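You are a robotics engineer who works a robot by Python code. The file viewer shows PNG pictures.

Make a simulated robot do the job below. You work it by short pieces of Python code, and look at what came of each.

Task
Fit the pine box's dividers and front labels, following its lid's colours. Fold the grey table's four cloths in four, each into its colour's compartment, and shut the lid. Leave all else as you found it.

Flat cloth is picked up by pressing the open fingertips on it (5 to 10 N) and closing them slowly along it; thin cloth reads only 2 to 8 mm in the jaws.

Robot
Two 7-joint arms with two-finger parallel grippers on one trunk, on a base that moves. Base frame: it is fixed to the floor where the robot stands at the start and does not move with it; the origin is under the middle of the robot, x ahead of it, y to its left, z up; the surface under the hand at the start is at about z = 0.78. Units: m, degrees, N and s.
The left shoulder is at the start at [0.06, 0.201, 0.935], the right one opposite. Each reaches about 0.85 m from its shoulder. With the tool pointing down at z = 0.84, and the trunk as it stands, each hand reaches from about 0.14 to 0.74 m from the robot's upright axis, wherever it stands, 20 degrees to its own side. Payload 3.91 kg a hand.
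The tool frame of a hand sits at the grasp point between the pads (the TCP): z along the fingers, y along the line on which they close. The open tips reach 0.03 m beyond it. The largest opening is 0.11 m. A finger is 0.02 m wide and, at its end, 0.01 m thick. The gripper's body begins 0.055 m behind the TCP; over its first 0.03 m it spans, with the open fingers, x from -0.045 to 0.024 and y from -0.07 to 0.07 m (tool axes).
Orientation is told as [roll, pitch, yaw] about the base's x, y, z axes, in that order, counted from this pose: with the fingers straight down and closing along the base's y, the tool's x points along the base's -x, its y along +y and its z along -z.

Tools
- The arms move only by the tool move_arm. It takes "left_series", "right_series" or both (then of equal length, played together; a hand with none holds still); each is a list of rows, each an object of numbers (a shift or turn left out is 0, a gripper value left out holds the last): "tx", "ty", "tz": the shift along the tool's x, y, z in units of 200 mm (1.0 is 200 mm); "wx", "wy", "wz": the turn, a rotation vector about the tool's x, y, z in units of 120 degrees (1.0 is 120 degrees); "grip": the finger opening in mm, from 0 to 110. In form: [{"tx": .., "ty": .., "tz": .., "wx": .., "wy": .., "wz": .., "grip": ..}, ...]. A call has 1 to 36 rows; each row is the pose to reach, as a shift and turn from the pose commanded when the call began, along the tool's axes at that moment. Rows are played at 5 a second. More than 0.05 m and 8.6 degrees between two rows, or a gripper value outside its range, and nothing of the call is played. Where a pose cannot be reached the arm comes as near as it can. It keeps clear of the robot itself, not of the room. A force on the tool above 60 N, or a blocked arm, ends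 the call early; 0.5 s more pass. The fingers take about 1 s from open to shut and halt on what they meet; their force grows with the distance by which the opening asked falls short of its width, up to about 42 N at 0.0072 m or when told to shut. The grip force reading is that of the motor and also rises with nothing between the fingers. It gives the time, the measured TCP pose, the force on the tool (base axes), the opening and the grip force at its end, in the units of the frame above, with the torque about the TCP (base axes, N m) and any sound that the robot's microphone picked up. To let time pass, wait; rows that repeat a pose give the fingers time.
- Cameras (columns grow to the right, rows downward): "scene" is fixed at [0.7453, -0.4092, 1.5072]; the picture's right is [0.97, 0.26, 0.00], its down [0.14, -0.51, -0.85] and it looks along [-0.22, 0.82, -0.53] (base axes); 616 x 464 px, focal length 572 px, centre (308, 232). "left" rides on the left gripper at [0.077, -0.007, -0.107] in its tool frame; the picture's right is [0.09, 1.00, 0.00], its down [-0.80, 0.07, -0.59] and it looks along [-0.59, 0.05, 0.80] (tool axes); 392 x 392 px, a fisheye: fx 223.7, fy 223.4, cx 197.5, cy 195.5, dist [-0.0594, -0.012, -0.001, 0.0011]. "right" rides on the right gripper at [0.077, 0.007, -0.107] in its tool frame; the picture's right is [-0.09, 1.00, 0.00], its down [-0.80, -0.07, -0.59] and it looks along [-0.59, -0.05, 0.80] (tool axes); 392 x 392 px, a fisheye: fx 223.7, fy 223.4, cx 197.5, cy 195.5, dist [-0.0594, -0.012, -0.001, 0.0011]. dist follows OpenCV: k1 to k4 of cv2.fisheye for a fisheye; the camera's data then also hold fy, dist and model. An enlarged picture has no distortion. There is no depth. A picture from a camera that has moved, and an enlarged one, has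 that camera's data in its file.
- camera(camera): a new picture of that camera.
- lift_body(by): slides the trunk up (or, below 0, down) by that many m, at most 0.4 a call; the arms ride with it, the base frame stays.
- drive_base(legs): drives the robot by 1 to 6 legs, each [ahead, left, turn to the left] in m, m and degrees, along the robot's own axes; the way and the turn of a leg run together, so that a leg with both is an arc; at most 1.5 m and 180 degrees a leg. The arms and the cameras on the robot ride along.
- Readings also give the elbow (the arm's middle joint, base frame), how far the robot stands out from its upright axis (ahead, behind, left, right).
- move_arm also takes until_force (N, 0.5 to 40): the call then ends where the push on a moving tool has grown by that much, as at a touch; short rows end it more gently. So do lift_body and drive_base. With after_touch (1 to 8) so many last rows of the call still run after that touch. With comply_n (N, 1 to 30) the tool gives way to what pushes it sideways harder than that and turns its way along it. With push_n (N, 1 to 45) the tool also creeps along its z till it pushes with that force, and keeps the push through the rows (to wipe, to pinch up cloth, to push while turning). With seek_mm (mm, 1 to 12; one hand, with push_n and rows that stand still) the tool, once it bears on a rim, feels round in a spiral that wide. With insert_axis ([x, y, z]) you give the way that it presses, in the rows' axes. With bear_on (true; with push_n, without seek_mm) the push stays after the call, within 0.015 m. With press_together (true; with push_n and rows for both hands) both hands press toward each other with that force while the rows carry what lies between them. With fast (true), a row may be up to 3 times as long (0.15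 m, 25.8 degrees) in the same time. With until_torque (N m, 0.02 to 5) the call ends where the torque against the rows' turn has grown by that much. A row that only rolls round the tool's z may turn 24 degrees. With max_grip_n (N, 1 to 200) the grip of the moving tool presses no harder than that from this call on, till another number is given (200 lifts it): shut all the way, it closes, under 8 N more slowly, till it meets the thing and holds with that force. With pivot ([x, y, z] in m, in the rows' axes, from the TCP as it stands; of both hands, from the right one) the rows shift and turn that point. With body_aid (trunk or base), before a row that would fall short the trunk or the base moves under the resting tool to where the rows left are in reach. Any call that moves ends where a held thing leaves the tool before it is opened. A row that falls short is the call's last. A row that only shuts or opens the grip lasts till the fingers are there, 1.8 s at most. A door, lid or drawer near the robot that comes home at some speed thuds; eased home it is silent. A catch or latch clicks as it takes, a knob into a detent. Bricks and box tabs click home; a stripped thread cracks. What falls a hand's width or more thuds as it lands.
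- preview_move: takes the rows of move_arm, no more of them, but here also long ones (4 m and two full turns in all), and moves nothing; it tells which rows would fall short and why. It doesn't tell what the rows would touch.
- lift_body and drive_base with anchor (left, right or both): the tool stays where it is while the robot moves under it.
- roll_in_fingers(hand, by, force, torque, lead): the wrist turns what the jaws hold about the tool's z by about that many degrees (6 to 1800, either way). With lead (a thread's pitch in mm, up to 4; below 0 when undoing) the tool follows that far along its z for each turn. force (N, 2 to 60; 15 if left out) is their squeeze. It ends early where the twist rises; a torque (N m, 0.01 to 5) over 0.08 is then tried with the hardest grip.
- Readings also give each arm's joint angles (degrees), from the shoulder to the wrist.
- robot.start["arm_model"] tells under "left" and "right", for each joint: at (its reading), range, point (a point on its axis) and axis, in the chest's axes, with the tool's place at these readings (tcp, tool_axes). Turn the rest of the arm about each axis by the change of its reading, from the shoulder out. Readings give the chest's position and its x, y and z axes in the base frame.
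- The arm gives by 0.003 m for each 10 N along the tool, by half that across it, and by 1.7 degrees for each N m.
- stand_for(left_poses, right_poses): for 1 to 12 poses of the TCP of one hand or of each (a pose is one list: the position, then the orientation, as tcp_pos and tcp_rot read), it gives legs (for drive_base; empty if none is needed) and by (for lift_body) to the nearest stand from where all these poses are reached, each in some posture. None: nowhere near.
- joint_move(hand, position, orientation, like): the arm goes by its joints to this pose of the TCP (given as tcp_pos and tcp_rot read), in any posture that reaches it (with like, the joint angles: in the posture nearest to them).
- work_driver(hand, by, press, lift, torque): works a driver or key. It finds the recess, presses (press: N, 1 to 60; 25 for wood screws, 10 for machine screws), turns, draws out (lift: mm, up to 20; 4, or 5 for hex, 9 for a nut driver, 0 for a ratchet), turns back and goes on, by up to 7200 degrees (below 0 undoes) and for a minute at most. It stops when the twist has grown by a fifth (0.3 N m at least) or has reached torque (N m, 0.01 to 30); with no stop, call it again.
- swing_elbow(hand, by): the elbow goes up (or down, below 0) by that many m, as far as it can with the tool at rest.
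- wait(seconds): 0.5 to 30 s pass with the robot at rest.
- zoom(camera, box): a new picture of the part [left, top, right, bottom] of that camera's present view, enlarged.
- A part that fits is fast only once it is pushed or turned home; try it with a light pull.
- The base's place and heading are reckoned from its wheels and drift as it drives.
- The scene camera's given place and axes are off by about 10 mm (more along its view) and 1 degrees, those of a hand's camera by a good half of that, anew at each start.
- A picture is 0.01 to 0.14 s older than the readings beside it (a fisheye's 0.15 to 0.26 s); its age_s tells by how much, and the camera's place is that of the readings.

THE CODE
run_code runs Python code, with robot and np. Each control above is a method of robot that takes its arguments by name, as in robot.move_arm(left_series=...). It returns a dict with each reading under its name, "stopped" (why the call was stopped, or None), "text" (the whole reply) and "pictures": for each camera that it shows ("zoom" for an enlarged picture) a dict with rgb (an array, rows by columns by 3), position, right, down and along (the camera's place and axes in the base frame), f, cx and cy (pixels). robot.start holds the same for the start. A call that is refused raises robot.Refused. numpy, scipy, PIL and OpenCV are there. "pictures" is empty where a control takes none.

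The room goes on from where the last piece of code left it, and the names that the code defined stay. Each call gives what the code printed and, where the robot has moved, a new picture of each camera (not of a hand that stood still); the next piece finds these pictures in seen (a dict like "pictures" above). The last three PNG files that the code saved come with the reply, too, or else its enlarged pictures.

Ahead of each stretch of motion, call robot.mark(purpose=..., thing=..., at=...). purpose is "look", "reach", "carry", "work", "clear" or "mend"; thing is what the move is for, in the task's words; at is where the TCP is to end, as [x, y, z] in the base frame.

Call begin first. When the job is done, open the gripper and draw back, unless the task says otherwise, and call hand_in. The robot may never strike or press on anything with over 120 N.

Request:
begin()

```text
The code runs in /workdir/runs/start0.
time_s: 0.0
left_tcp_pos: [0.3949, 0.3298, 1.1714]
left_tcp_rot: [-0.1, 0.0, 0.0]
left_force: [0.0, 0.0, 0.0]
left_wrist_torque: [0.0, 0.0, 0.0]
left_finger_gap: 0.1099
left_gripper_force: 0.0
left_joint angles: [-4.8, 8.3, 0.8, 58.2, -22.0, 113.9, -3.4]
left_elbow: [0.108, 0.312, 1.251]
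right_tcp_pos: [0.3762, -0.0266, 1.1471]
right_tcp_rot: [0.0, 0.0, -0.1]
right_force: [0.0, 0.0, 0.0]
right_wrist_torque: [0.0, 0.0, 0.0]
right_finger_gap: 0.1099
right_gripper_force: 0.0
right_joint angles: [-45.4, 22.2, -1.7, 64.2, -14.4, 107.2, 41.2]
right_elbow: [0.15, -0.223, 1.261]
trunk travel left (down, up): [-0.379, 0.211]
robot x, y, heading: [0.0032, -0.0002, -0.0]
stands out: [0.44, 0.29, 0.4, 0.3]
chest position: [0.0013, 0.0006, 0.9351]
chest axes: [[1.0, 0.0, -0.0014], [0.0, 1.0, -0.0007], [0.0014, 0.0007, 1.0]]
at 0 s; pictures: scene, right, left
```

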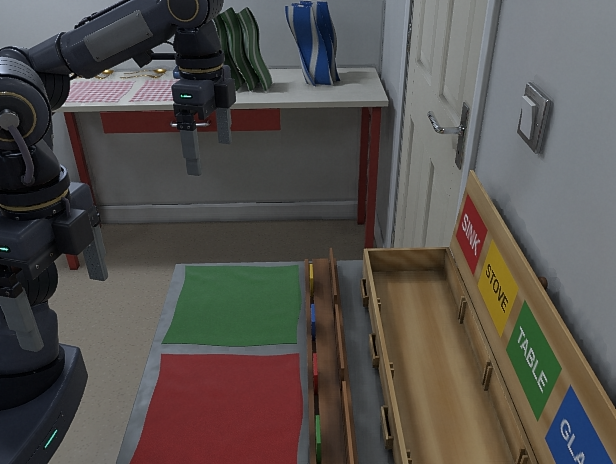

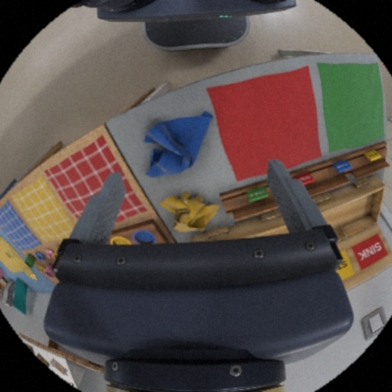

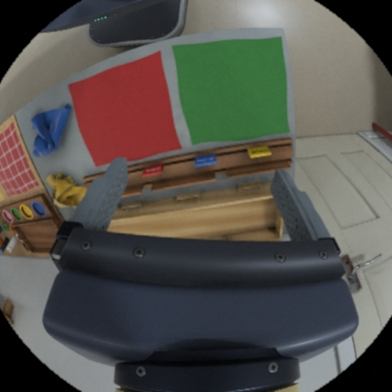

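```python
import numpy as np, cv2
from PIL import Image
print(robot.start.keys())
for k,v in robot.start['pictures'].items():
    print(k,{a:b for a,b in v.items() if a!='rgb'})
print(robot.start['arm_model'])
z=robot.zoom(camera='scene',box=[280,160,616,464])
print(z['text'])
print({a:b for a,b in z['pictures']['zoom'].items() if a!='rgb'})
z=robot.zoom(camera='left',box=[60,100,320,300])
z=robot.zoom(camera='right',box=[100,70,300,270])
```

```text
dict_keys(['stopped', 'text', 'time_s', 'left_tcp_pos', 'left_tcp_rot', 'left_force', 'left_wrist_torque', 'left_finger_gap', 'left_gripper_force', 'left_joint angles', 'left_elbow', 'right_tcp_pos', 'right_tcp_rot', 'right_force', 'right_wrist_torque', 'right_finger_gap', 'right_gripper_force', 'right_joint angles', 'right_elbow', 'trunk travel left (down, up)', 'robot x, y, heading', 'stands out', 'chest position', 'chest axes', 'pictures', 'arm_model'])
scene {'position': array([ 0.7453, -0.4092,  1.5072]), 'right': array([0.9668, 0.2556, 0.    ]), 'down': array([ 0.1354, -0.512 , -0.8482]), 'along': array([-0.2168,  0.8201, -0.5296]), 'f': 571.7, 'cx': 308.0, 'cy': 232.0, 'age_s': 0.132}
right {'position': array([ 0.299 , -0.0193,  1.2543]), 'right': array([ 0.0908,  0.9959, -0.0021]), 'down': array([ 0.8006, -0.0718,  0.5948]), 'along': array([ 0.5923, -0.0556, -0.8038]), 'f': 223.7, 'cx': 197.5, 'cy': 195.5, 'fy': 223.4, 'dist': array([-0.0594, -0.012 , -0.001 ,  0.0011]), 'model': 'fisheye', 'age_s': 0.173}
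left {'position': array([0.318 , 0.3234, 1.2778]), 'right': array([-0.0867,  0.9962, -0.0027]), 'down': array([0.8012, 0.0713, 0.5941]), 'along': array([ 0.592 ,  0.0494, -0.8045]), 'f': 223.7, 'cx': 197.5, 'cy': 195.5, 'fy': 223.4, 'dist': array([-0.0594, -0.012 , -0.001 ,  0.0011]), 'model': 'fisheye', 'age_s': 0.171}
{'left': {'at': [-4.82, 8.26, 0.76, 58.23, -22.02, 113.86, -3.38], 'range': [[-129.0, 129.0], [-84.0, 118.0], [-147.0, 147.0], [2.0, 152.0], [-164.0, 164.0], [-115.0, 115.0], [-172.0, 172.0]], 'point': [[0.0589, 0.1457, -0.1508], [0.0587, 0.2008, 0.0004], [0.0731, 0.234, 0.0952], [0.1067, 0.3114, 0.3162], [0.1977, 0.3168, 0.3568], [0.3913, 0.3281, 0.443], [0.3914, 0.3281, 0.373]], 'axis': [[-0.0013, 0.3423, 0.9396], [0.0846, 0.9363, -0.3409], [-0.1419, -0.3274, -0.9342], [0.0977, 0.9345, -0.3423], [-0.9122, -0.0535, -0.4063], [-0.0587, 0.9983, 0.0003], [-0.0019, -0.0004, 1.0]], 'slides': [False, False, False, False, False, False, False], 'tcp': [0.3917, 0.3282, 0.238], 'tool_axes': [[-1.0, 0.0003, -0.0019], [0.0003, 1.0, 0.0004], [0.0019, 0.0004, -1.0]]}, 'right': {'at': [-45.4, 22.21, -1.75, 64.2, -14.38, 107.16, 41.16], 'range': [[-129.0, 129.0], [-84.0, 118.0], [-147.0, 147.0], [2.0, 152.0], [-164.0, 164.0], [-115.0, 115.0], [-172.0, 172.0]], 'point': [[0.0589, -0.1467, -0.151], [0.0587, -0.202, 0.0002], [0.0855, -0.2086, 0.0977], [0.148, -0.2241, 0.3254], [0.2198, -0.1614, 0.3551], [0.3725, -0.0283, 0.4182], [0.3727, -0.0283, 0.3482]], 'axis': [[0.0013, 0.3435, -0.9392], [-0.7124, 0.6594, 0.2402], [0.2641, -0.0653, 0.9623], [-0.6922, 0.682, 0.2362], [0.7197, 0.6274, 0.2974], [-0.657, 0.7539, -0.0009], [0.0024, 0.001, -1.0]], 'slides': [False, False, False, False, False, False, False], 'tcp': [0.373, -0.0281, 0.2132], 'tool_axes': [[-1.0, 0.0017, -0.0024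], [0.0017, 1.0, 0.001], [0.0024, 0.001, -1.0]]}}
1.53 times; it has an f, cx and cy of its own
{'position': array([ 0.7453, -0.4092,  1.5072]), 'right': array([0.9668, 0.2556, 0.    ]), 'down': array([ 0.1354, -0.512 , -0.8482]), 'along': array([-0.2168,  0.8201, -0.5296]), 'f': 872.6, 'cx': 145.9, 'cy': 109.9, 'age_s': 0.132}
at 0 s; pictures: 002_zoom.png, 003_zoom.png, 004_zoom.png
```

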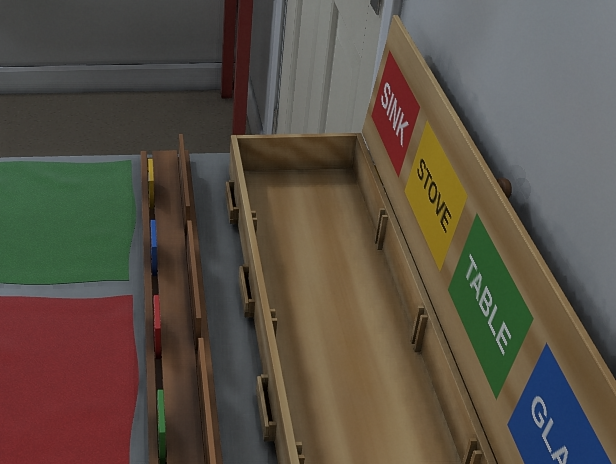

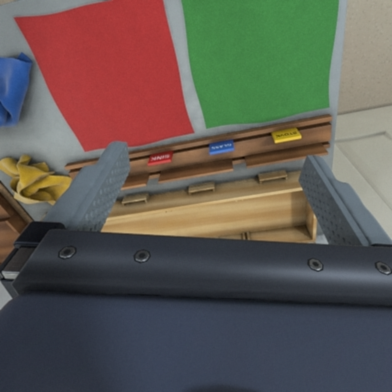

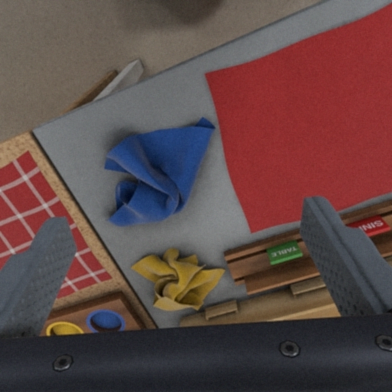

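```python
from scipy.spatial.transform import Rotation as Rot
def ray(p,u,v):
    u=np.asarray(u,float);v=np.asarray(v,float)
    x=(u-p['cx'])/p['f'];y=(v-p['cy'])/p.get('fy',p['f'])
    if p.get('model')=='fisheye':
        td=np.hypot(x,y);t=td.copy();k=p['dist']
        for _ in range(20):
            t=td/(1+k[0]*t**2+k[1]*t**4+k[2]*t**6+k[3]*t**8)
        s=np.sin(t)/np.maximum(td,1e-9);x=x*s;y=y*s;z=np.cos(t)
    else: z=np.ones_like(x)
    d=x[...,None]*p['right']+y[...,None]*p['down']+z[...,None]*p['along']
    return d/np.linalg.norm(d,axis=-1,keepdims=True)
def proj(p,P):
    P=np.asarray(P,float)-p['position']
    x=P@p['right'];y=P@p['down'];z=P@p['along']
    if p.get('model')=='fisheye':
        r=np.hypot(x,y);t=np.arctan2(r,z);k=p['dist']
        td=t*(1+k[0]*t**2+k[1]*t**4+k[2]*t**6+k[3]*t**8)
        x=x/np.maximum(r,1e-9)*td;y=y/np.maximum(r,1e-9)*td
    else: x=x/z;y=y/z
    return np.stack([p['cx']+p['f']*x,p['cy']+p.get('fy',p['f'])*y],-1)
def onz(p,u,v,z):
    d=ray(p,u,v);return p['position']+d*((z-p['position'][2])/d[...,2])[...,None]
def onax(p,u,v,ax,val):
    d=ray(p,u,v);return p['position']+d*((val-p['position'][ax])/d[...,ax])[...,None]
def tri(*obs):
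    A=np.zeros((3,3));b=np.zeros(3)
    for p,u,v in obs:
        d=ray(p,u,v);M=np.eye(3)-np.outer(d,d);A+=M;b+=M@p['position']
    X=np.linalg.solve(A,b)
    return X,[round(float(np.linalg.norm(np.cross(ray(p,u,v),X-p['position']))),4) for p,u,v in obs]
def ortho(p,z,x0,x1,y0,y1,res=0.001,grid=0.05):
    # image up = +x, left = +y
    xs=np.arange(x1,x0,-res);ys=np.arange(y1,y0,-res)
    X,Y=np.meshgrid(xs,ys,indexing='ij')
    uv=proj(p,np.stack([X,Y,np.full_like(X,z)],-1)).astype(np.float32)
    im=cv2.remap(p['rgb'],uv[...,0]-0.5,uv[...,1]-0.5,cv2.INTER_CUBIC)
    if grid:
        im=im.copy()
        for g in np.arange(np.ceil(x0/grid)*grid,x1,grid):
            r=int(round((x1-g)/res));ov=im.copy();cv2.line(ov,(0,r),(im.shape[1],r),(255,255,255),1);im=cv2.addWeighted(ov,0.25,im,0.75,0);cv2.putText(im,'%.2f'%g,(2,r-2),0,0.4,(0,255,255),1)
        for g in np.arange(np.ceil(y0/grid)*grid,y1,grid):
            c=int(round((y1-g)/res));ov=im.copy();cv2.line(ov,(c,0),(c,im.shape[0]),(255,255,255),1);im=cv2.addWeighted(ov,0.25,im,0.75,0);cv2.putText(im,'%.2f'%g,(c+2,12),0,0.4,(0,255,255),1)
    return im
def save(im,n,s=1):
    if s!=1: im=cv2.resize(im,None,fx=s,fy=s,interpolation=cv2.INTER_CUBIC)
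    Image.fromarray(im).save(n)
def Z(cam,box): return robot.zoom(camera=cam,box=[float(b) for b in box])['pictures']['zoom']
S0=robot.start['pictures']
save(ortho(S0['left'],0.78,0.15,0.85,-0.5,0.7),'ol.png')
save(ortho(S0['right'],0.78,0.15,0.85,-0.5,0.7),'or.png')
save(ortho(S0['scene'],0.78,0.15,0.95,-0.1,0.7),'os.png')
```

```text
at 0 s; pictures: ol.png, or.png, os.png
```

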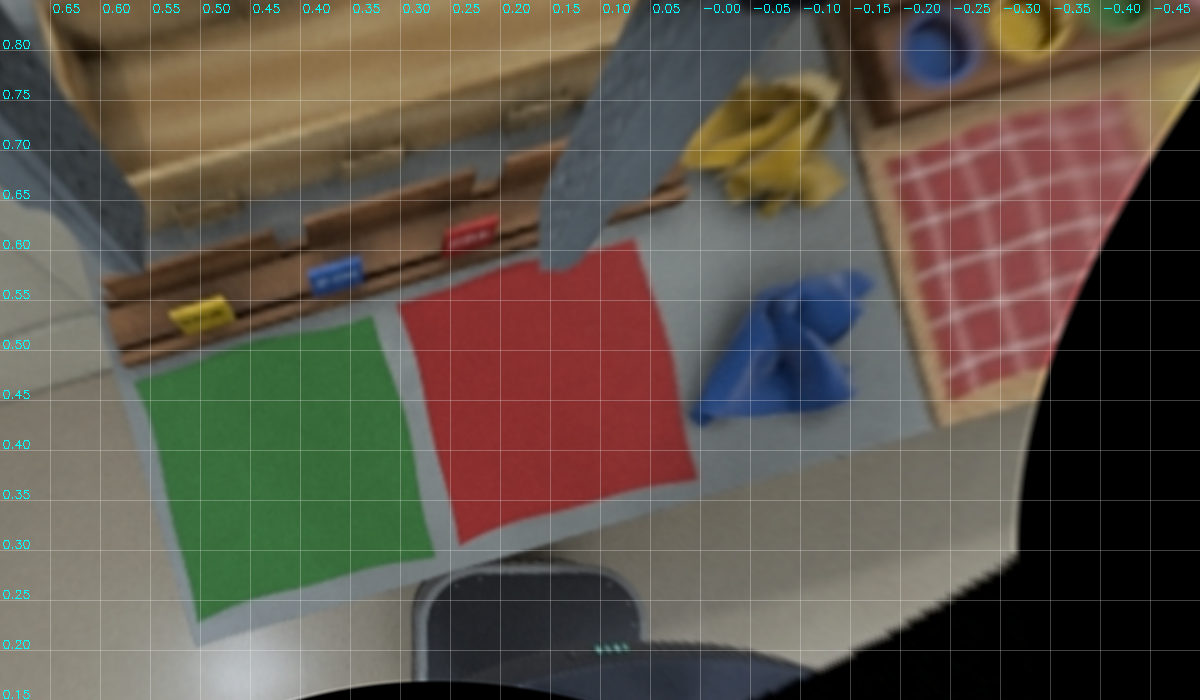

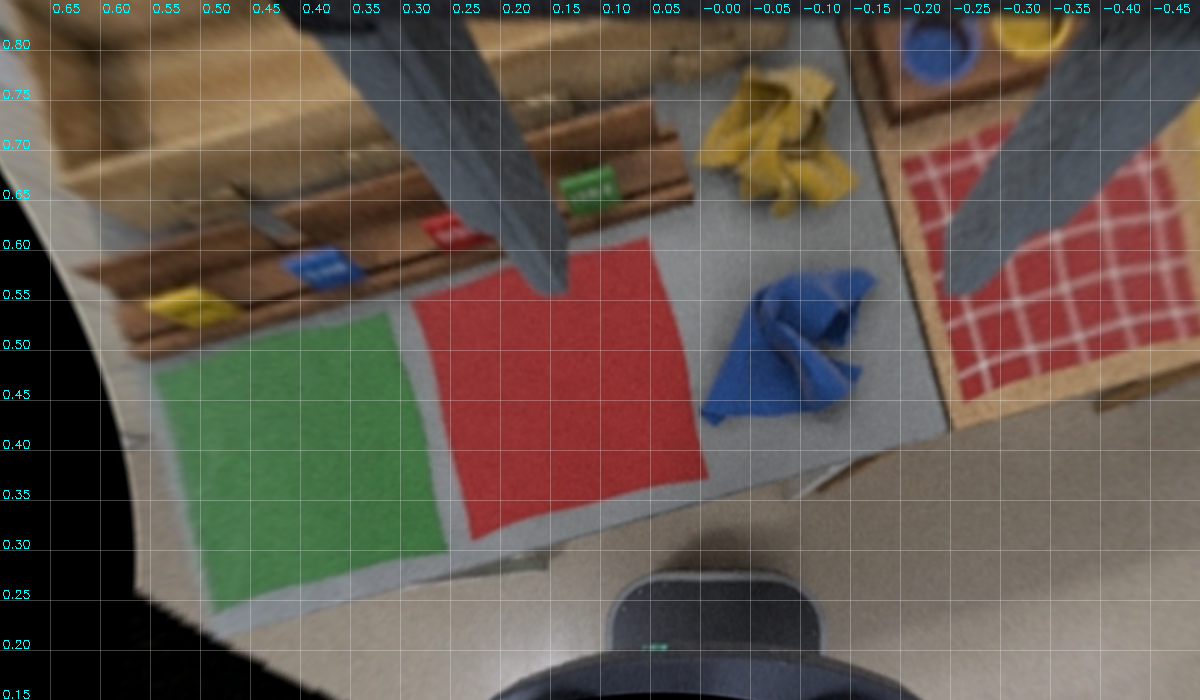

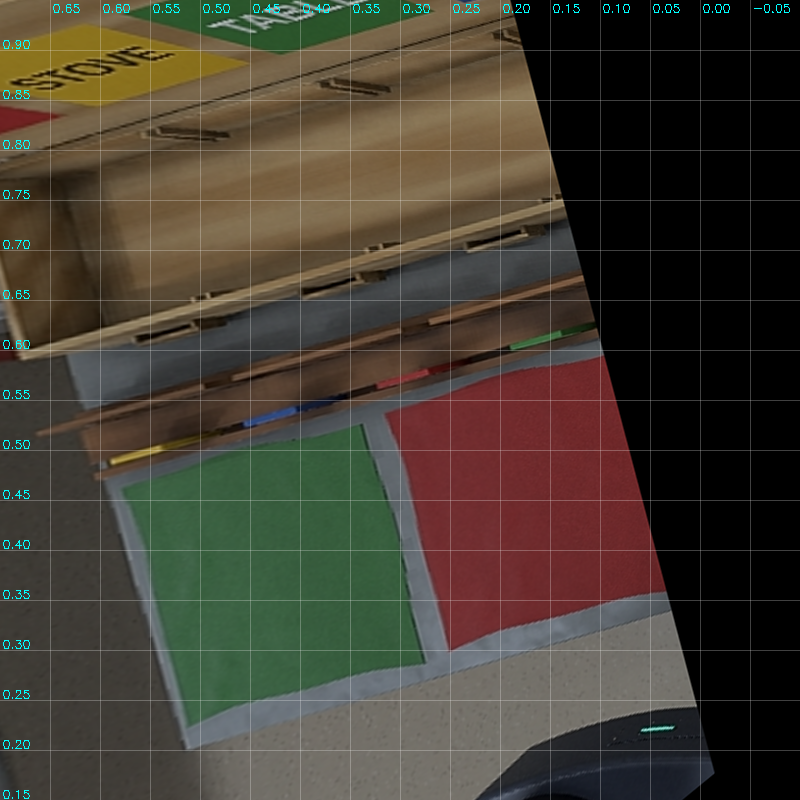

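```python
zs1=Z('scene',[290,235,410,325])
zs2=Z('scene',[295,315,415,405])
zs3=Z('scene',[300,374,420,464])
```

```text
at 0 s; pictures: 005_zoom.png, 006_zoom.png, 007_zoom.png
```

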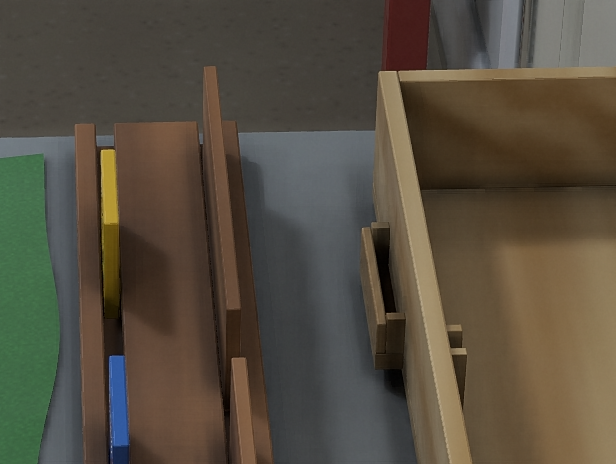

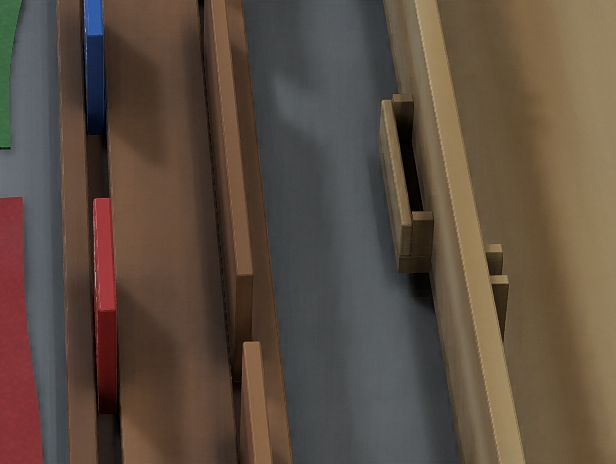

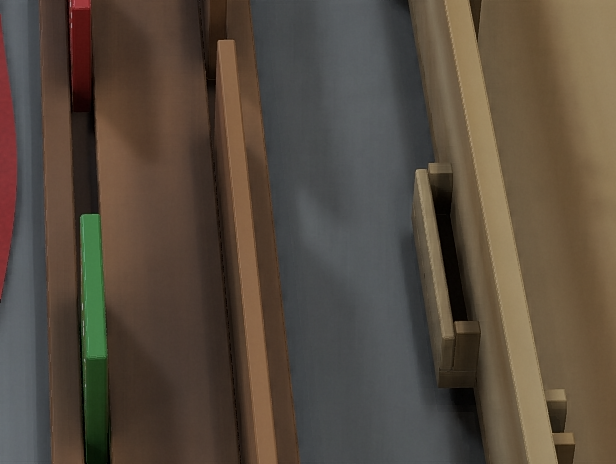

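```python
zs4=Z('scene',[410,235,530,325])
zs5=Z('scene',[430,320,616,464])
zs6=Z('scene',[440,160,600,310])
```

```text
at 0 s; pictures: 008_zoom.png, 009_zoom.png, 010_zoom.png
```

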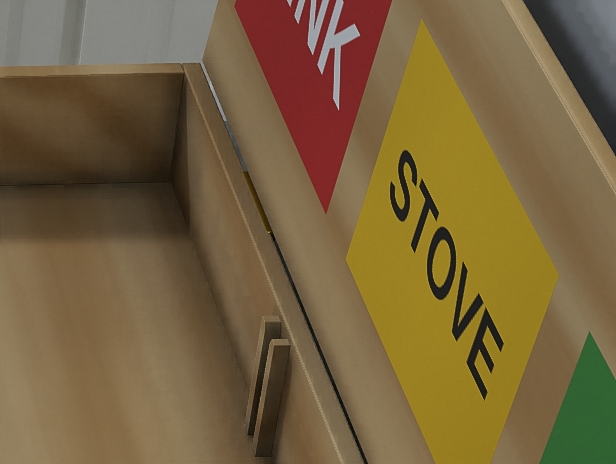

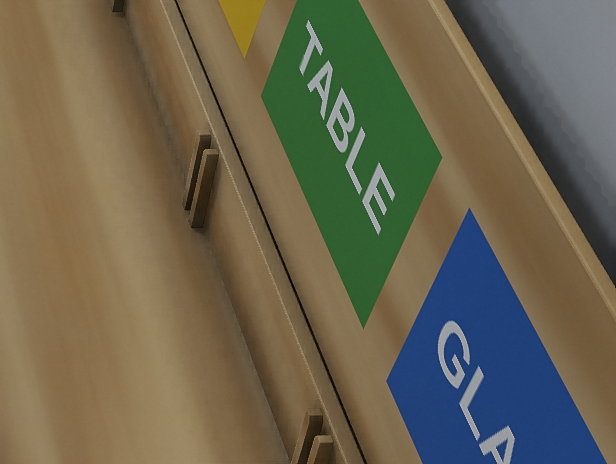

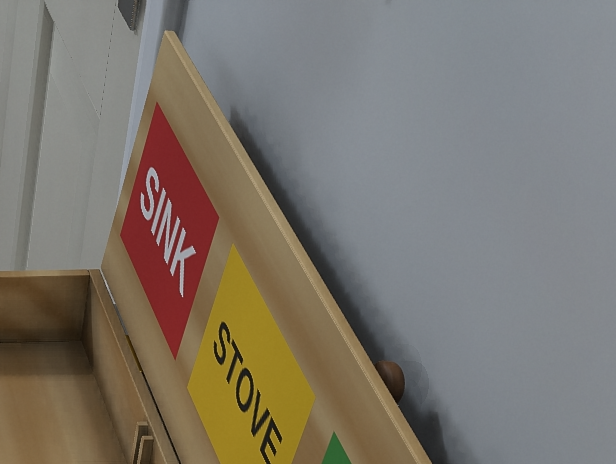

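```python
zl1=Z('left',[215,130,305,220])
zl2=Z('left',[125,140,225,240])
zr1=Z('right',[205,165,295,255])
```

```text
at 0 s; pictures: 011_zoom.png, 012_zoom.png, 013_zoom.png
```

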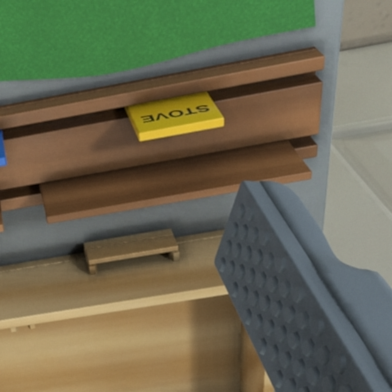

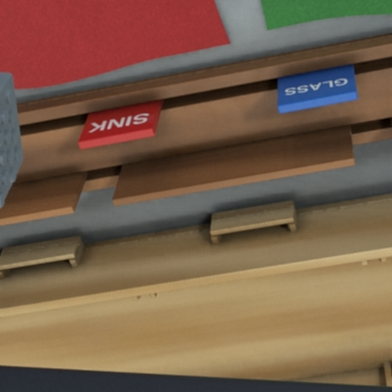

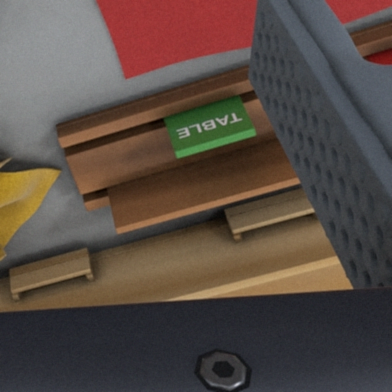

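```python
import time
za=Z('right',[70,0,320,130])
zb=Z('left',[20,0,320,130])
zc=Z('scene',[0,200,310,464])
```

```text
at 0 s; pictures: 014_zoom.png, 015_zoom.png, 016_zoom.png
```

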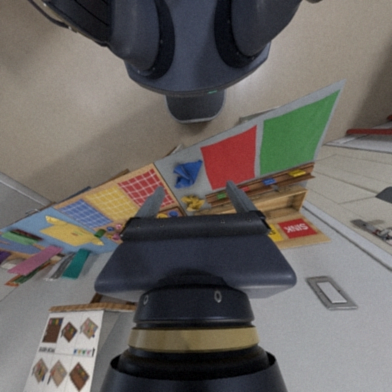

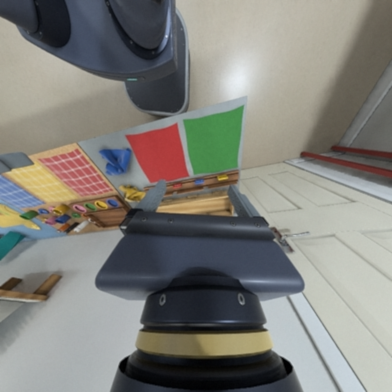

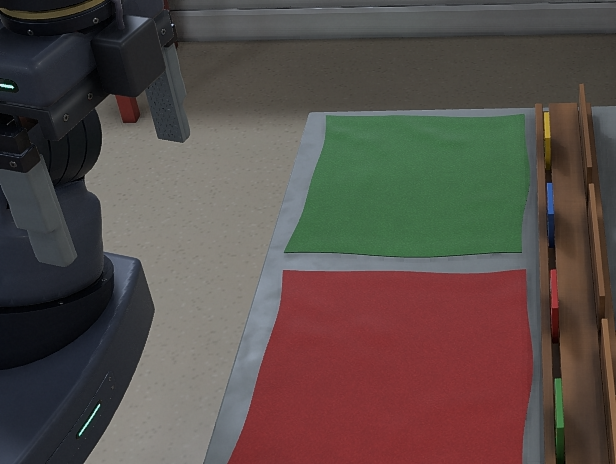

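```python
zbl=Z('right',[138,102,222,186])
zye=Z('right',[155,178,230,253])
zbl2=Z('left',[20,95,110,215])
```

```text
at 0 s; pictures: 017_zoom.png, 018_zoom.png, 019_zoom.png
```

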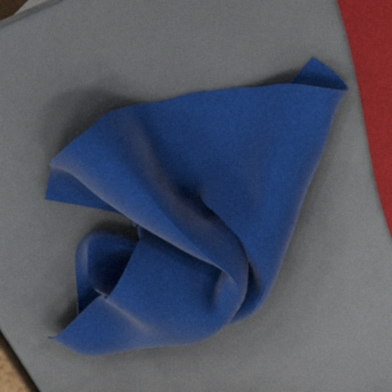

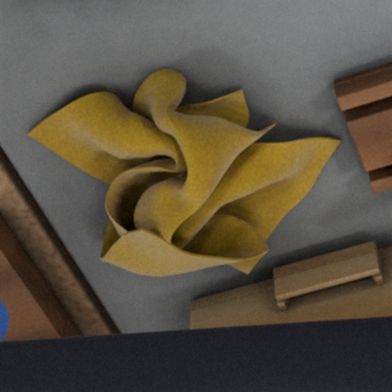

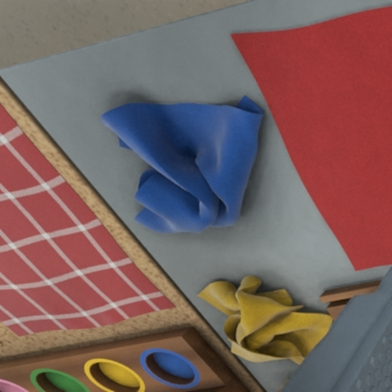

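```python
from scipy.optimize import least_squares
def Rtool(rpy):
    return Rot.from_euler('xyz',rpy,degrees=True).as_matrix()@np.diag([-1.,1,-1])
def corr(p,c):
    # correct camera in its own axes: c[:3] shift (m), c[3:] rotvec (rad)
    M=np.stack([p['right'],p['down'],p['along']],1)
    U,_,Vt=np.linalg.svd(M);M=U@Vt
    return M
def tag(p,cam,full,stand):
    p=dict(p);p['cam']=cam;p['stand']=stand
    p['M0']=np.stack([full['right'],full['down'],full['along']],1)
    return p
def fix(p,c):
    M=p['M0'];q=dict(p)
    q['position']=p['position']+M@c[:3]
    R=Rot.from_rotvec(M@c[3:]).as_matrix()
    for k in('right','down','along'): q[k]=R@p[k]
    return q
V={}
for n,p in dict(zs1=zs1,zs2=zs2,zs3=zs3,zs4=zs4,zs5=zs5,zs6=zs6,zc=zc).items(): V[n]=tag(p,'scene',S0['scene'],0)
for n,p in dict(zl1=zl1,zl2=zl2,zbl2=zbl2).items(): V[n]=tag(p,'left',S0['left'],0)
for n,p in dict(zr1=zr1,zbl=zbl,zye=zye).items(): V[n]=tag(p,'right',S0['right'],0)
print({a:b for a,b in zl1.items() if a!='rgb'})
# param: (init, sigma)
PR=dict(th=(0.28,.1),zt=(0.78,.004),uF=(.745,.1),t=(.008,.01),D=(.17,.1),vL=(.41,.1),pitch=(.16,.1),H=(.06,.1),fl=(.008,.004),
 hp=(.004,.01),hg=(.008,.01),hw=(.066,.1),hz=(.03,.1),hz2=(.03,.1),hs=(.005,.01),hb=(.005,.01),
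 rd=(.008,.01),rw=(.005,.01),rg=(.008,.01),rz=(.05,.1),
 thr=(0,.02),ul=(.62,.1),lt=(.006,.01),lw=(.05,.02),lz=(.045,.1),ud=(.665,.1),dt=(.006,.01),dw=(.16,.1),dz=(.06,.1),
 vy=(.33,.1),vb=(.2,.1),vr=(.05,.1),vg=(-.08,.1),vd1=(.33,.1),vd2=(.13,.1),vd3=(-.07,.1))
for k in 'ybrg': PR['ul'+k]=(0,.001)
for k in '123': PR['ud'+k]=(0,.001)
for c,s,a in(('scene',.01,.017),('left',.004,.008),('right',.004,.008)):
    for i in range(6): PR[c+str(i)]=(0,s if i<3 else a)
for n,(u,v) in dict(g1=(.6,.41),g2=(.6,.17),r1=(.6,.13),r2=(.6,-.11),g3=(.36,.41),g4=(.36,.17),r3=(.36,.13),r4=(.36,-.11)).items():
    PR[n+'u']=(u,.1);PR[n+'v']=(v,.1)
def W(q,u,v,h,dth=0):
    c,s=np.cos(q['th']),np.sin(q['th'])
    u=u-dth*(v-0.13)
    return np.array([c*u-s*v,s*u+c*v,q['zt']+h])
def vslot(q,i): return q['vL']-q['t']/2-q['pitch']*i+q.get('so',0)*(2-i)/2
def vhold(q,i): return q['vL']-q['t']/2-q['pitch']*(i-.5)+q.get('so',0)*(2.5-i)/2
sg={'F':-1,'B':1,'L':1,'R':-1}
def PT(q,n):
    a=n.split('_');k=a[0]
    if k=='lab': return W(q,q['ul']+q['ul'+a[1]]+sg[a[2][0]]*q['lt']/2,q['v'+a[1]]+sg[a[2][1]]*q['lw']/2,q['lz'],q['thr'])
    if k=='div': return W(q,q['ud']+q['ud'+a[1]]+sg[a[2][0]]*q['dt']/2,q['vd'+a[1]]+sg[a[2][1]]*q['dw']/2,q['dz'],q['thr'])
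    if k=='pl': return W(q,q['uF']-q['hg']-(q['hp'] if a[2][0]=='F' else 0),vhold(q,int(a[1]))+sg[a[2][1]]*q['hw']/2,q['hz'])
    if k=='sb': return W(q,q['uF']-(q['hg'] if a[2][0]=='F' else 0),vhold(q,int(a[1]))+sg[a[2][1]]*(q['hw']/2-(q['hs'] if a[2][2]=='i' else 0)),q['hz2'])
    if k=='rib': # rib_i_<F|B wall><L|R rib><i|o side><t tip|w wall><u top|d bottom>
        s=a[2];d=q['t']+(q['rd'] if s[3]=='t' else 0)
        return W(q,q['uF']+d if s[0]=='F' else q['uF']+q['D']-d,vslot(q,int(a[1]))+sg[s[1]]*(q['rg']/2+(q['rw'] if s[2]=='o' else 0)),q['rz'] if s[4]=='u' else q['fl'])
    if k=='box': # box_<F|B><o|i><L|R><o|i><u|d>
        s=a[1];d=q['t'] if s[1]=='i' else 0;e=q['t'] if s[3]=='i' else 0
        return W(q,q['uF']+d if s[0]=='F' else q['uF']+q['D']-d,q['vL']-e if s[2]=='L' else vslot(q,4)-q['t']/2+e,q['H'] if s[4]=='u' else q['fl'])
    if k=='c': return W(q,q[a[1]+'u'],q[a[1]+'v'],0.002)
    if k=='p': return np.array([q[a[1]+'x'],q[a[1]+'y'],q[a[1]+'z']])
OB={
'zs1':dict(c_g1=(43,154),lab_y_FL=(101,150),lab_y_BL=(115,150),lab_y_FR=(104,223),lab_y_BR=(119,223),lab_b_FL=(109,356),lab_b_BL=(124,356),lab_b_FR=(112,446),lab_b_BR=(128,446),
 div_1_FL=(204,67),div_1_BL=(216,67),div_1_FR=(227,309),div_1_BR=(240,309),div_2_FL=(231,359),div_2_BL=(246,358),box_FoLou=(379,72),box_FiLou=(398,71),box_FiLid=None,
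 pl_1_FL=(361,229),pl_1_BL=(370,229),pl_1_FR=(376,323),pl_1_BR=(386,323),sb_1_FLo=(371,223),sb_1_BLo=(389,223),sb_1_FRi=(387,313),sb_1_BRi=(404,313),rib_1_FLotu=(461,325),rib_1_FRitu=(465,349)),
'zs2':dict(lab_r_FL=(94,199),lab_r_BL=(110,199),lab_r_FR=(98,310),lab_r_BR=(116,310),div_2_FR=(237,275),div_2_BR=(253,275),div_3_FL=(243,342),div_3_BL=(260,342),
 pl_2_FL=(381,101),pl_2_BL=(391,100),pl_2_FR=(400,226),pl_2_BR=(411,226),sb_2_FLo=(393,95),sb_2_BLo=(412,94),sb_2_FRi=(412,212),sb_2_BRi=(431,211),sb_2_FRo=(413,221),sb_2_BRo=(433,220),
 rib_2_FLotu=(501,244),rib_2_FLitu=(503,252),rib_2_FRitu=(507,275),rib_2_FRotu=(509,283),c_g2=(10,148),c_r1=(23,197)),
'zs3':dict(lab_g_FL=(81,214),lab_g_BL=(99,214),lab_g_FR=(86,358),lab_g_BR=(106,357),pl_3_FL=(415,170),pl_3_BL=(427,169),pl_3_FR=(442,338),pl_3_BR=(455,337),
 sb_3_FLo=(428,164),sb_3_BLo=(450,163),sb_3_FRi=(454,322),sb_3_BRi=(477,321),sb_3_FRo=(456,335),sb_3_BRo=(480,334),rib_3_FLotu=(564,389),rib_3_FLitu=(566,401),rib_3_FRitu=(572,432),rib_3_FRotu=(574,445)),
'zs4':dict(box_BoLou=(200,63),box_BiLou=(183,64),box_BiLiu=(186,72),box_BiLid=(173,182),rib_1_BLotu=(262,317),rib_1_BLowu=(278,316),rib_1_BRitu=(271,340),rib_1_BRiwu=(288,339),rib_1_BRowu=(290,345),rib_1_BRotd=(255,457),rib_1_BRowd=(272,456)),
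'zs5':dict(rib_2_BLowu=(209,135),rib_2_BRowu=(218,154),rib_2_BRotd=(191,227),rib_3_BLowu=(321,410),rib_3_BRiwu=(331,436)),
'zc':dict(c_g1=(524,114),c_g2=(521,252),c_r1=(526,270),c_g3=(326,116),c_g4=(285,252),c_r3=(283,270)),
'zl1':dict(c_g1=(314,27),lab_y_FR=(137,132),lab_y_BR=(140,141),lab_y_FL=(223,118),lab_y_BL=(224,127),div_1_FR=(47,215),div_1_BR=(48,222),div_1_FL=(311,173),div_1_BL=(312,180),pl_1_FR=(87,258),pl_1_FL=(178,245)),
'zl2':dict(lab_r_FR=(80,139),lab_r_BR=(79,147),lab_r_FL=(155,129),lab_r_BL=(153,137),lab_b_FR=(279,104),lab_b_BR=(279,112),lab_b_FL=(357,93),lab_b_BL=(357,101),div_2_FR=(113,199),div_2_BR=(112,206),div_2_FL=(354,159),div_2_BL=(354,166),div_3_FL=(75,208),div_3_BL=(73,215),pl_2_FR=(210,230),pl_2_FL=(296,218),pl_3_FL=(82,252),c_r1=(231,43),c_g2=(267,29)),
'zr1':dict(lab_g_FR=(175,150),lab_g_BR=(177,159),lab_g_FL=(254,128),lab_g_BL=(256,136),div_3_FR=(116,227),div_3_BR=(118,234),pl_3_FR=(231,229),pl_4_FR=(11,289),pl_4_FL=(91,268),c_r2=(126,78)),
'zbl2':dict(c_r4=(231,33),c_r2=(355,270)),
'zye':dict(pl_4_FR=(274,300),pl_4_FL=(381,272)),
}
PR['so']=(0,.003)
def camc(q,c): return np.array([q[c+str(i)] for i in range(6)])
def view(q,p):
    r=fix(p,camc(q,p['cam']))
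    s=p['stand']
    if 'b%dx'%s in q:
        R=Rot.from_rotvec([q.get('b%da'%s,0),q.get('b%db'%s,0),q['b%dt'%s]]).as_matrix()
        r['position']=R@r['position']+np.array([q['b%dx'%s],q['b%dy'%s],0])
        for k in('right','down','along'): r[k]=R@r[k]
    return r
EXTRA=[]
def solve(q0=None,show=2.5):
    names=list(PR);x0=np.array([(q0 or {}).get(n,PR[n][0]) for n in names]);mu=np.array([PR[n][0] for n in names]);sd=np.array([PR[n][1] for n in names])
    def res(x,det=False):
        q=dict(zip(names,x));r=[];D=[]
        for vn,o in OB.items():
            p=view(q,V[vn]);ks=[k for k in o if o[k] is not None]
            e=proj(p,np.array([PT(q,k) for k in ks]))-np.array([o[k] for k in ks]);r.append(e.ravel()/V[vn].get('sig',1.0))
            if det: D+=[(vn,k,np.round(ee,1)) for k,ee in zip(ks,e)]
        if det: return D
        for f in EXTRA: r.append(np.ravel(f(q)))
        return np.concatenate(r+[(x-mu)/sd])
    s=least_squares(res,x0,loss='soft_l1',f_scale=2,x_scale=np.minimum(sd,.01))
    cov=np.linalg.inv(s.jac.T@s.jac);q=dict(zip(names,s.x))
    D=res(s.x,True);print('rms',np.sqrt(np.mean([d[2]**2 for d in D])))
    for d in D:
        if np.abs(d[2]).max()>show: print(d)
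    return q,dict(zip(names,np.sqrt(np.diag(cov))))
Q,SD=solve()
print(' '.join('%s=%.4f(%.1f)'%(k,Q[k],SD[k]*1e3) for k in Q))
```

```text
{'position': array([0.318 , 0.3234, 1.2778]), 'right': array([-0.0867,  0.9962, -0.0027]), 'down': array([0.8012, 0.0713, 0.5941]), 'along': array([ 0.592 ,  0.0494, -0.8045]), 'f': 826.1, 'cx': -65.4, 'cy': 284.9, 'age_s': 0.171}
rms 1.032078090642944
('zs5', 'rib_2_BLowu', array([ 0.4, -5. ]))
('zl2', 'div_2_BR', array([ 2.6, -0.5]))
('zl2', 'div_3_FL', array([-2.8, -1.7]))
('zl2', 'div_3_BL', array([ 1.9, -2.6]))
('zl2', 'pl_3_FL', array([-7.2,  0.3]))
('zye', 'pl_4_FR', array([ 1.1, -2.7]))
('zye', 'pl_4_FL', array([-1.9, -3.3]))
th=0.2784(5.8) zt=0.7803(3.5) uF=0.7414(4.7) t=0.0077(0.2) D=0.1783(1.5) vL=0.3780(5.4) pitch=0.1637(1.4) H=0.0652(0.9) fl=0.0107(0.8) hp=0.0038(0.2) hg=0.0069(0.2) hw=0.0609(0.5) hz=0.0280(0.6) hz2=0.0302(0.6) hs=0.0041(0.3) hb=0.0050(10.0) rd=0.0062(0.2) rw=0.0035(0.2) rg=0.0096(0.3) rz=0.0620(0.8) thr=-0.0004(1.3) ul=0.6313(4.1) lt=0.0055(0.2) lw=0.0485(0.4) lz=0.0522(0.6) ud=0.6746(4.4) dt=0.0050(0.2) dw=0.1591(1.3) dz=0.0573(0.6) vy=0.3207(5.0) vb=0.1927(4.6) vr=0.0646(4.5) vg=-0.0632(4.6) vd1=0.3160(5.0) vd2=0.1285(4.5) vd3=-0.0582(4.6) uly=-0.0003(0.6) ulb=-0.0002(0.5) ulr=0.0002(0.5) ulg=0.0004(0.6) ud1=-0.0004(0.6) ud2=0.0001(0.6) ud3=0.0003(0.6) scene0=0.0095(5.6) scene1=0.0011(3.6) scene2=-0.0090(7.4) scene3=-0.0052(1.8) scene4=-0.0061(4.9) scene5=0.0079(3.3) left0=-0.0032(3.7) left1=-0.0020(3.3) left2=-0.0001(2.9) left3=0.0012(4.8) left4=-0.0009(4.8) left5=0.0070(4.8) right0=0.0044(3.9) right1=-0.0004(3.3) right2=-0.0005(3.0) right3=0.0139(6.0) right4=0.0155(6.9) right5=0.0049(5.6) g1u=0.6047(4.1) g1v=0.4127(5.5) g2u=0.6005(4.0) g2v=0.1667(4.6) r1u=0.6051(4.0) r1v=0.1419(4.6) r2u=0.5995(4.1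) r2v=-0.1029(4.7) g3u=0.3574(3.7) g3v=0.4168(5.8) g4u=0.3540(3.6) g4v=0.1744(4.9) r3u=0.3572(3.6) r3v=0.1480(4.8) r4u=0.3517(3.6) r4v=-0.0966(4.8) so=-0.0003(0.7)
at 0 s; pictures: none, as the robot has not moved
```

```python
AM=robot.start['arm_model']
def FK(h,q,full=False):
    m=AM[h];R=np.eye(3);t=np.zeros(3);pts=[];axs=[]
    for i in range(7):
        a=np.array(m['axis'][i]);a/=np.linalg.norm(a);p=np.array(m['point'][i])
        pts.append(R@p+t);axs.append(R@a)
        Ri=Rot.from_rotvec(a*np.radians(q[i]-m['at'][i])).as_matrix()
        t=R@(p-Ri@p)+t;R=R@Ri
    P=R@np.array(m['tcp'])+t;Rt=R@np.array(m['tool_axes']).T
    return (P,Rt,np.array(pts),np.array(axs)) if full else (P,Rt)
def IK(h,P,R,q0):
    m=AM[h];lo,hi=np.array(m['range']).T
    def f(q):
        p,r=FK(h,q);return np.concatenate([(p-P)*1000,Rot.from_matrix(r@R.T).as_rotvec()*200,(q-q0)*0.003])
    s=least_squares(f,np.clip(q0,lo+3,hi-3),bounds=(lo+2,hi-2),max_nfev=60)
    return s.x,np.linalg.norm(s.fun[:6])
tests={'left':[('slot1',.83,.21,.845,0),('slot1up',.83,.21,.92,0),('slot2',.83,.047,.845,0),('slot2up',.83,.047,.92,0),('div1',.675,.316,.85,-90),('div1b',.675,.316,.85,90),('div2',.675,.13,.92,-90),('near',.37,.40,.81,0),('near2',.37,.13,.81,0),('near2 90',.37,.13,.81,-90),('near2 hi',.37,.13,1.05,0)],
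 'right':[('slot3',.83,-.117,.845,0),('slot2up',.83,.047,.92,0),('comp1',.80,.29,.92,0),('div3',.675,-.058,.85,90),('near',.37,.19,.81,0),('near90',.37,.19,.81,90),('near2',.37,-.08,.81,0),('near2 hi',.37,-.08,1.05,0)]}
for ub,dz in((.15,.12),(.18,.12)):
    print('stand',ub,dz)
    for h in tests:
        for n,u,v,z,yaw in tests[h]:
            q,e=IK(h,np.array([u-ub,v-.035,z-.935-dz]),Rtool([0,0,yaw]),np.array(AM[h]['at']))
            print(h,n,np.round(q),round(e,1),np.round(FK(h,q,True)[2][3],2))
ps=[list(W(Q,.83,.21,.065))+[0,0,16],list(W(Q,.83,.047,.14))+[0,0,16],list(W(Q,.37,.13,.03))+[0,0,16]]
print(robot.stand_for(left_poses=[[float(a) for a in p] for p in ps])['text'])
zf=Z('scene',[165,100,255,190])
```

```text
stand 0.15 0.12
left slot1 [ -2.  75.   1.  34. -22.  73.   9.] 0.0 [0.39 0.22 0.09]
left slot1up [ -4.  70.   1.  31. -21.  81.   8.] 0.0 [0.37 0.22 0.12]
left slot2 [-16.  94.   2.   5. -21.  87.  18.] 0.0 [0.38 0.11 0.01]
left slot2up [-18.  88.  -2.   4. -17.  94.  18.] 2.4 [0.38 0.11 0.05]
left div1 [ 19.  47.  15.  87. -40.  52. -72.] 0.0 [0.29 0.36 0.19]
left div1b [ -9.  49. -28.  87.   1.  44.  79.] 0.0 [0.31 0.24 0.22]
left div2 [ -3.  48.  19.  84. -38.  62. -51.] 0.0 [0.31 0.27 0.22]
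left near [ 24.  24. -25. 138. -37.   6.  -9.] 0.0 [0.19 0.36 0.27]
left near2 [-49.  50. -22. 145.   8.  -2.  25.] 0.0 [0.23 0.09 0.27]
left near2 90 [-12.  49.  16. 145. -96.  31.  33.] 0.0 [0.31 0.23 0.23]
left near2 hi [-23.  -3.  22. 130. -14.  68.  52.] 0.0 [0.04 0.32 0.32]
right slot3 [ -5.  76.  -4.  33. -17.  73.  10.] 0.0 [ 0.39 -0.2   0.09]
right slot2up [-20.  89.   6.   4. -25.  93.  20.] 7.9 [ 0.38 -0.1   0.05]
right comp1 [-36.  96.  30.   4. -47.  79.  39.] 70.6 [ 0.33 -0.    0.04]
right div3 [ -3.  55.  14.  85. -40.  53. -50.] 0.0 [ 0.33 -0.25  0.19]
right near [-68.  65.  -6. 106.  -6.  28.  71.] 0.0 [0.17 0.01 0.23]
right near90 [-53.  65.  12. 106. -39.  34.   7.] 0.0 [ 0.24 -0.02  0.22]
right near2 [-47.  49. -24. 147. -12.  -3.  40.] 0.0 [ 0.23 -0.1   0.27]
right near2 hi [-45.  -6.  -2. 131. -16.  70.  50.] 0.0 [ 0.03 -0.34  0.31]
stand 0.18 0.12
left slot1 [ -2.  68.   0.  49. -22.  66.  12.] 0.0 [0.37 0.23 0.12]
left slot1up [ -4.  62.   1.  47. -22.  74.  11.] 0.0 [0.36 0.23 0.16]
left slot2 [-16.  80.   1.  35. -21.  73.  24.] 0.0 [0.38 0.13 0.09]
left slot2up [-18.  75.   1.  32. -21.  81.  24.] 0.0 [0.37 0.14 0.12]
left div1 [ 22.  43.  17.  94. -43.  50. -69.] 0.0 [0.27 0.37 0.2 ]
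left div1b [ -8.  45. -25.  94.  -3.  41.  82.] 0.0 [0.29 0.25 0.24]
left div2 [ -6.  44.  15.  91. -35.  58. -51.] 0.0 [0.29 0.26 0.24]
left near [ 26.  23. -29. 142. -37.   2. -15.] 0.0 [0.18 0.36 0.27]
left near2 [-51.  51. -18. 149.  14.  -7.  25.] 0.0 [0.22 0.08 0.27]
left near2 90 [-57.  53. -23. 149. -27.  -7. -24.] 0.0 [0.21 0.06 0.27]
left near2 hi [-23.  -7.  27. 133. -10.  69.  54.] 0.0 [0.02 0.33 0.31]
right slot3 [ -6.  69.  -3.  48. -19.  66.  13.] 0.0 [ 0.37 -0.21  0.12]
right slot2up [-21.  78.  -3.  26. -16.  83.  24.] 0.0 [ 0.37 -0.11  0.11]
right comp1 [-38.  96.  28.   4. -44.  83.  41.] 54.2 [0.32 0.   0.04]
right div3 [ -3.  52.  14.  93. -42.  50. -46.] 0.0 [ 0.32 -0.26  0.2 ]
right near [-72.  64.  -5. 108.  -5.  27.  74.] 0.0 [0.15 0.02 0.24]
right near90 [-53.  66.  17. 108. -46.  35.  17.] 0.0 [ 0.24 -0.02  0.21]
right near2 [-32.  48.  -4. 150.  65. -16. -34.] 5.3 [ 0.27 -0.16  0.26]
right near2 hi [-47. -10.   1. 134. -14.  72.  55.] 0.0 [ 0.02 -0.36  0.3 ]
legs: [[0.225, 0.15, 0.0], [0.0, 0.0, -30.0]]
by: -0.2
at 0 s; pictures: scene, 021_zoom.png
```

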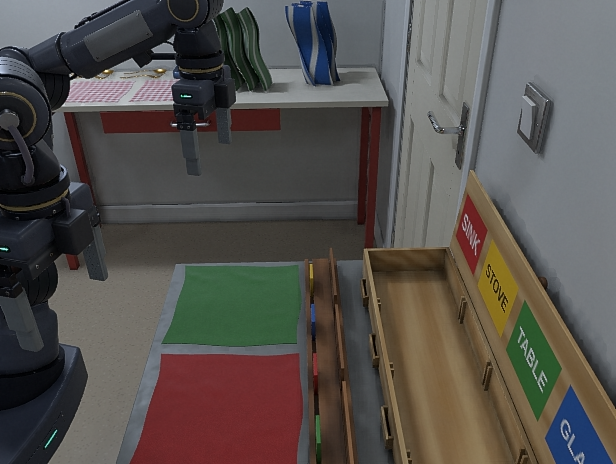

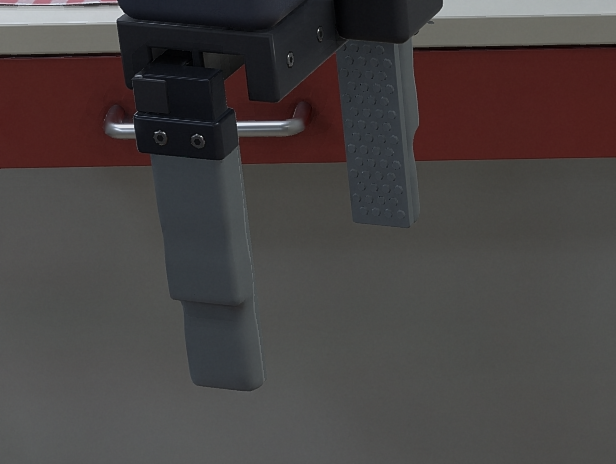

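```python
def mark_pts(p,pts,s=2,col=(255,255,0),labels=None,im=None):
    if im is None: im=cv2.resize(p['rgb'],None,fx=s,fy=s,interpolation=cv2.INTER_CUBIC)
    for i,P in enumerate(pts):
        u,v=proj(p,P)*s
        if abs(u)<1e4 and abs(v)<1e4:
            cv2.circle(im,(int(round(u*16-8)),int(round(v*16-8))),24,col,-1,cv2.LINE_AA,4)
            if labels: cv2.putText(im,labels[i],(int(u)+4,int(v)),0,0.35,col,1)
    return im
zs=[.3,.4,.5,.6,.7,.78,.85,.93]
ims=[]
for p in (za,zb):
    im=mark_pts(p,[[.12,0,z] for z in zs],labels=['%.2f'%z for z in zs])
    im=mark_pts(p,[[.16,0,z] for z in zs],col=(0,255,255),im=im)
    ims.append(im)
save(np.hstack(ims),'a.png')
im=mark_pts(S0['scene'],[[.12,0,z] for z in zs],labels=['%.2f'%z for z in zs])
save(mark_pts(S0['scene'],[[.16,0,z] for z in zs],col=(0,255,255),im=im),'b.png')
```

```text
at 0 s; pictures: a.png, b.png
```

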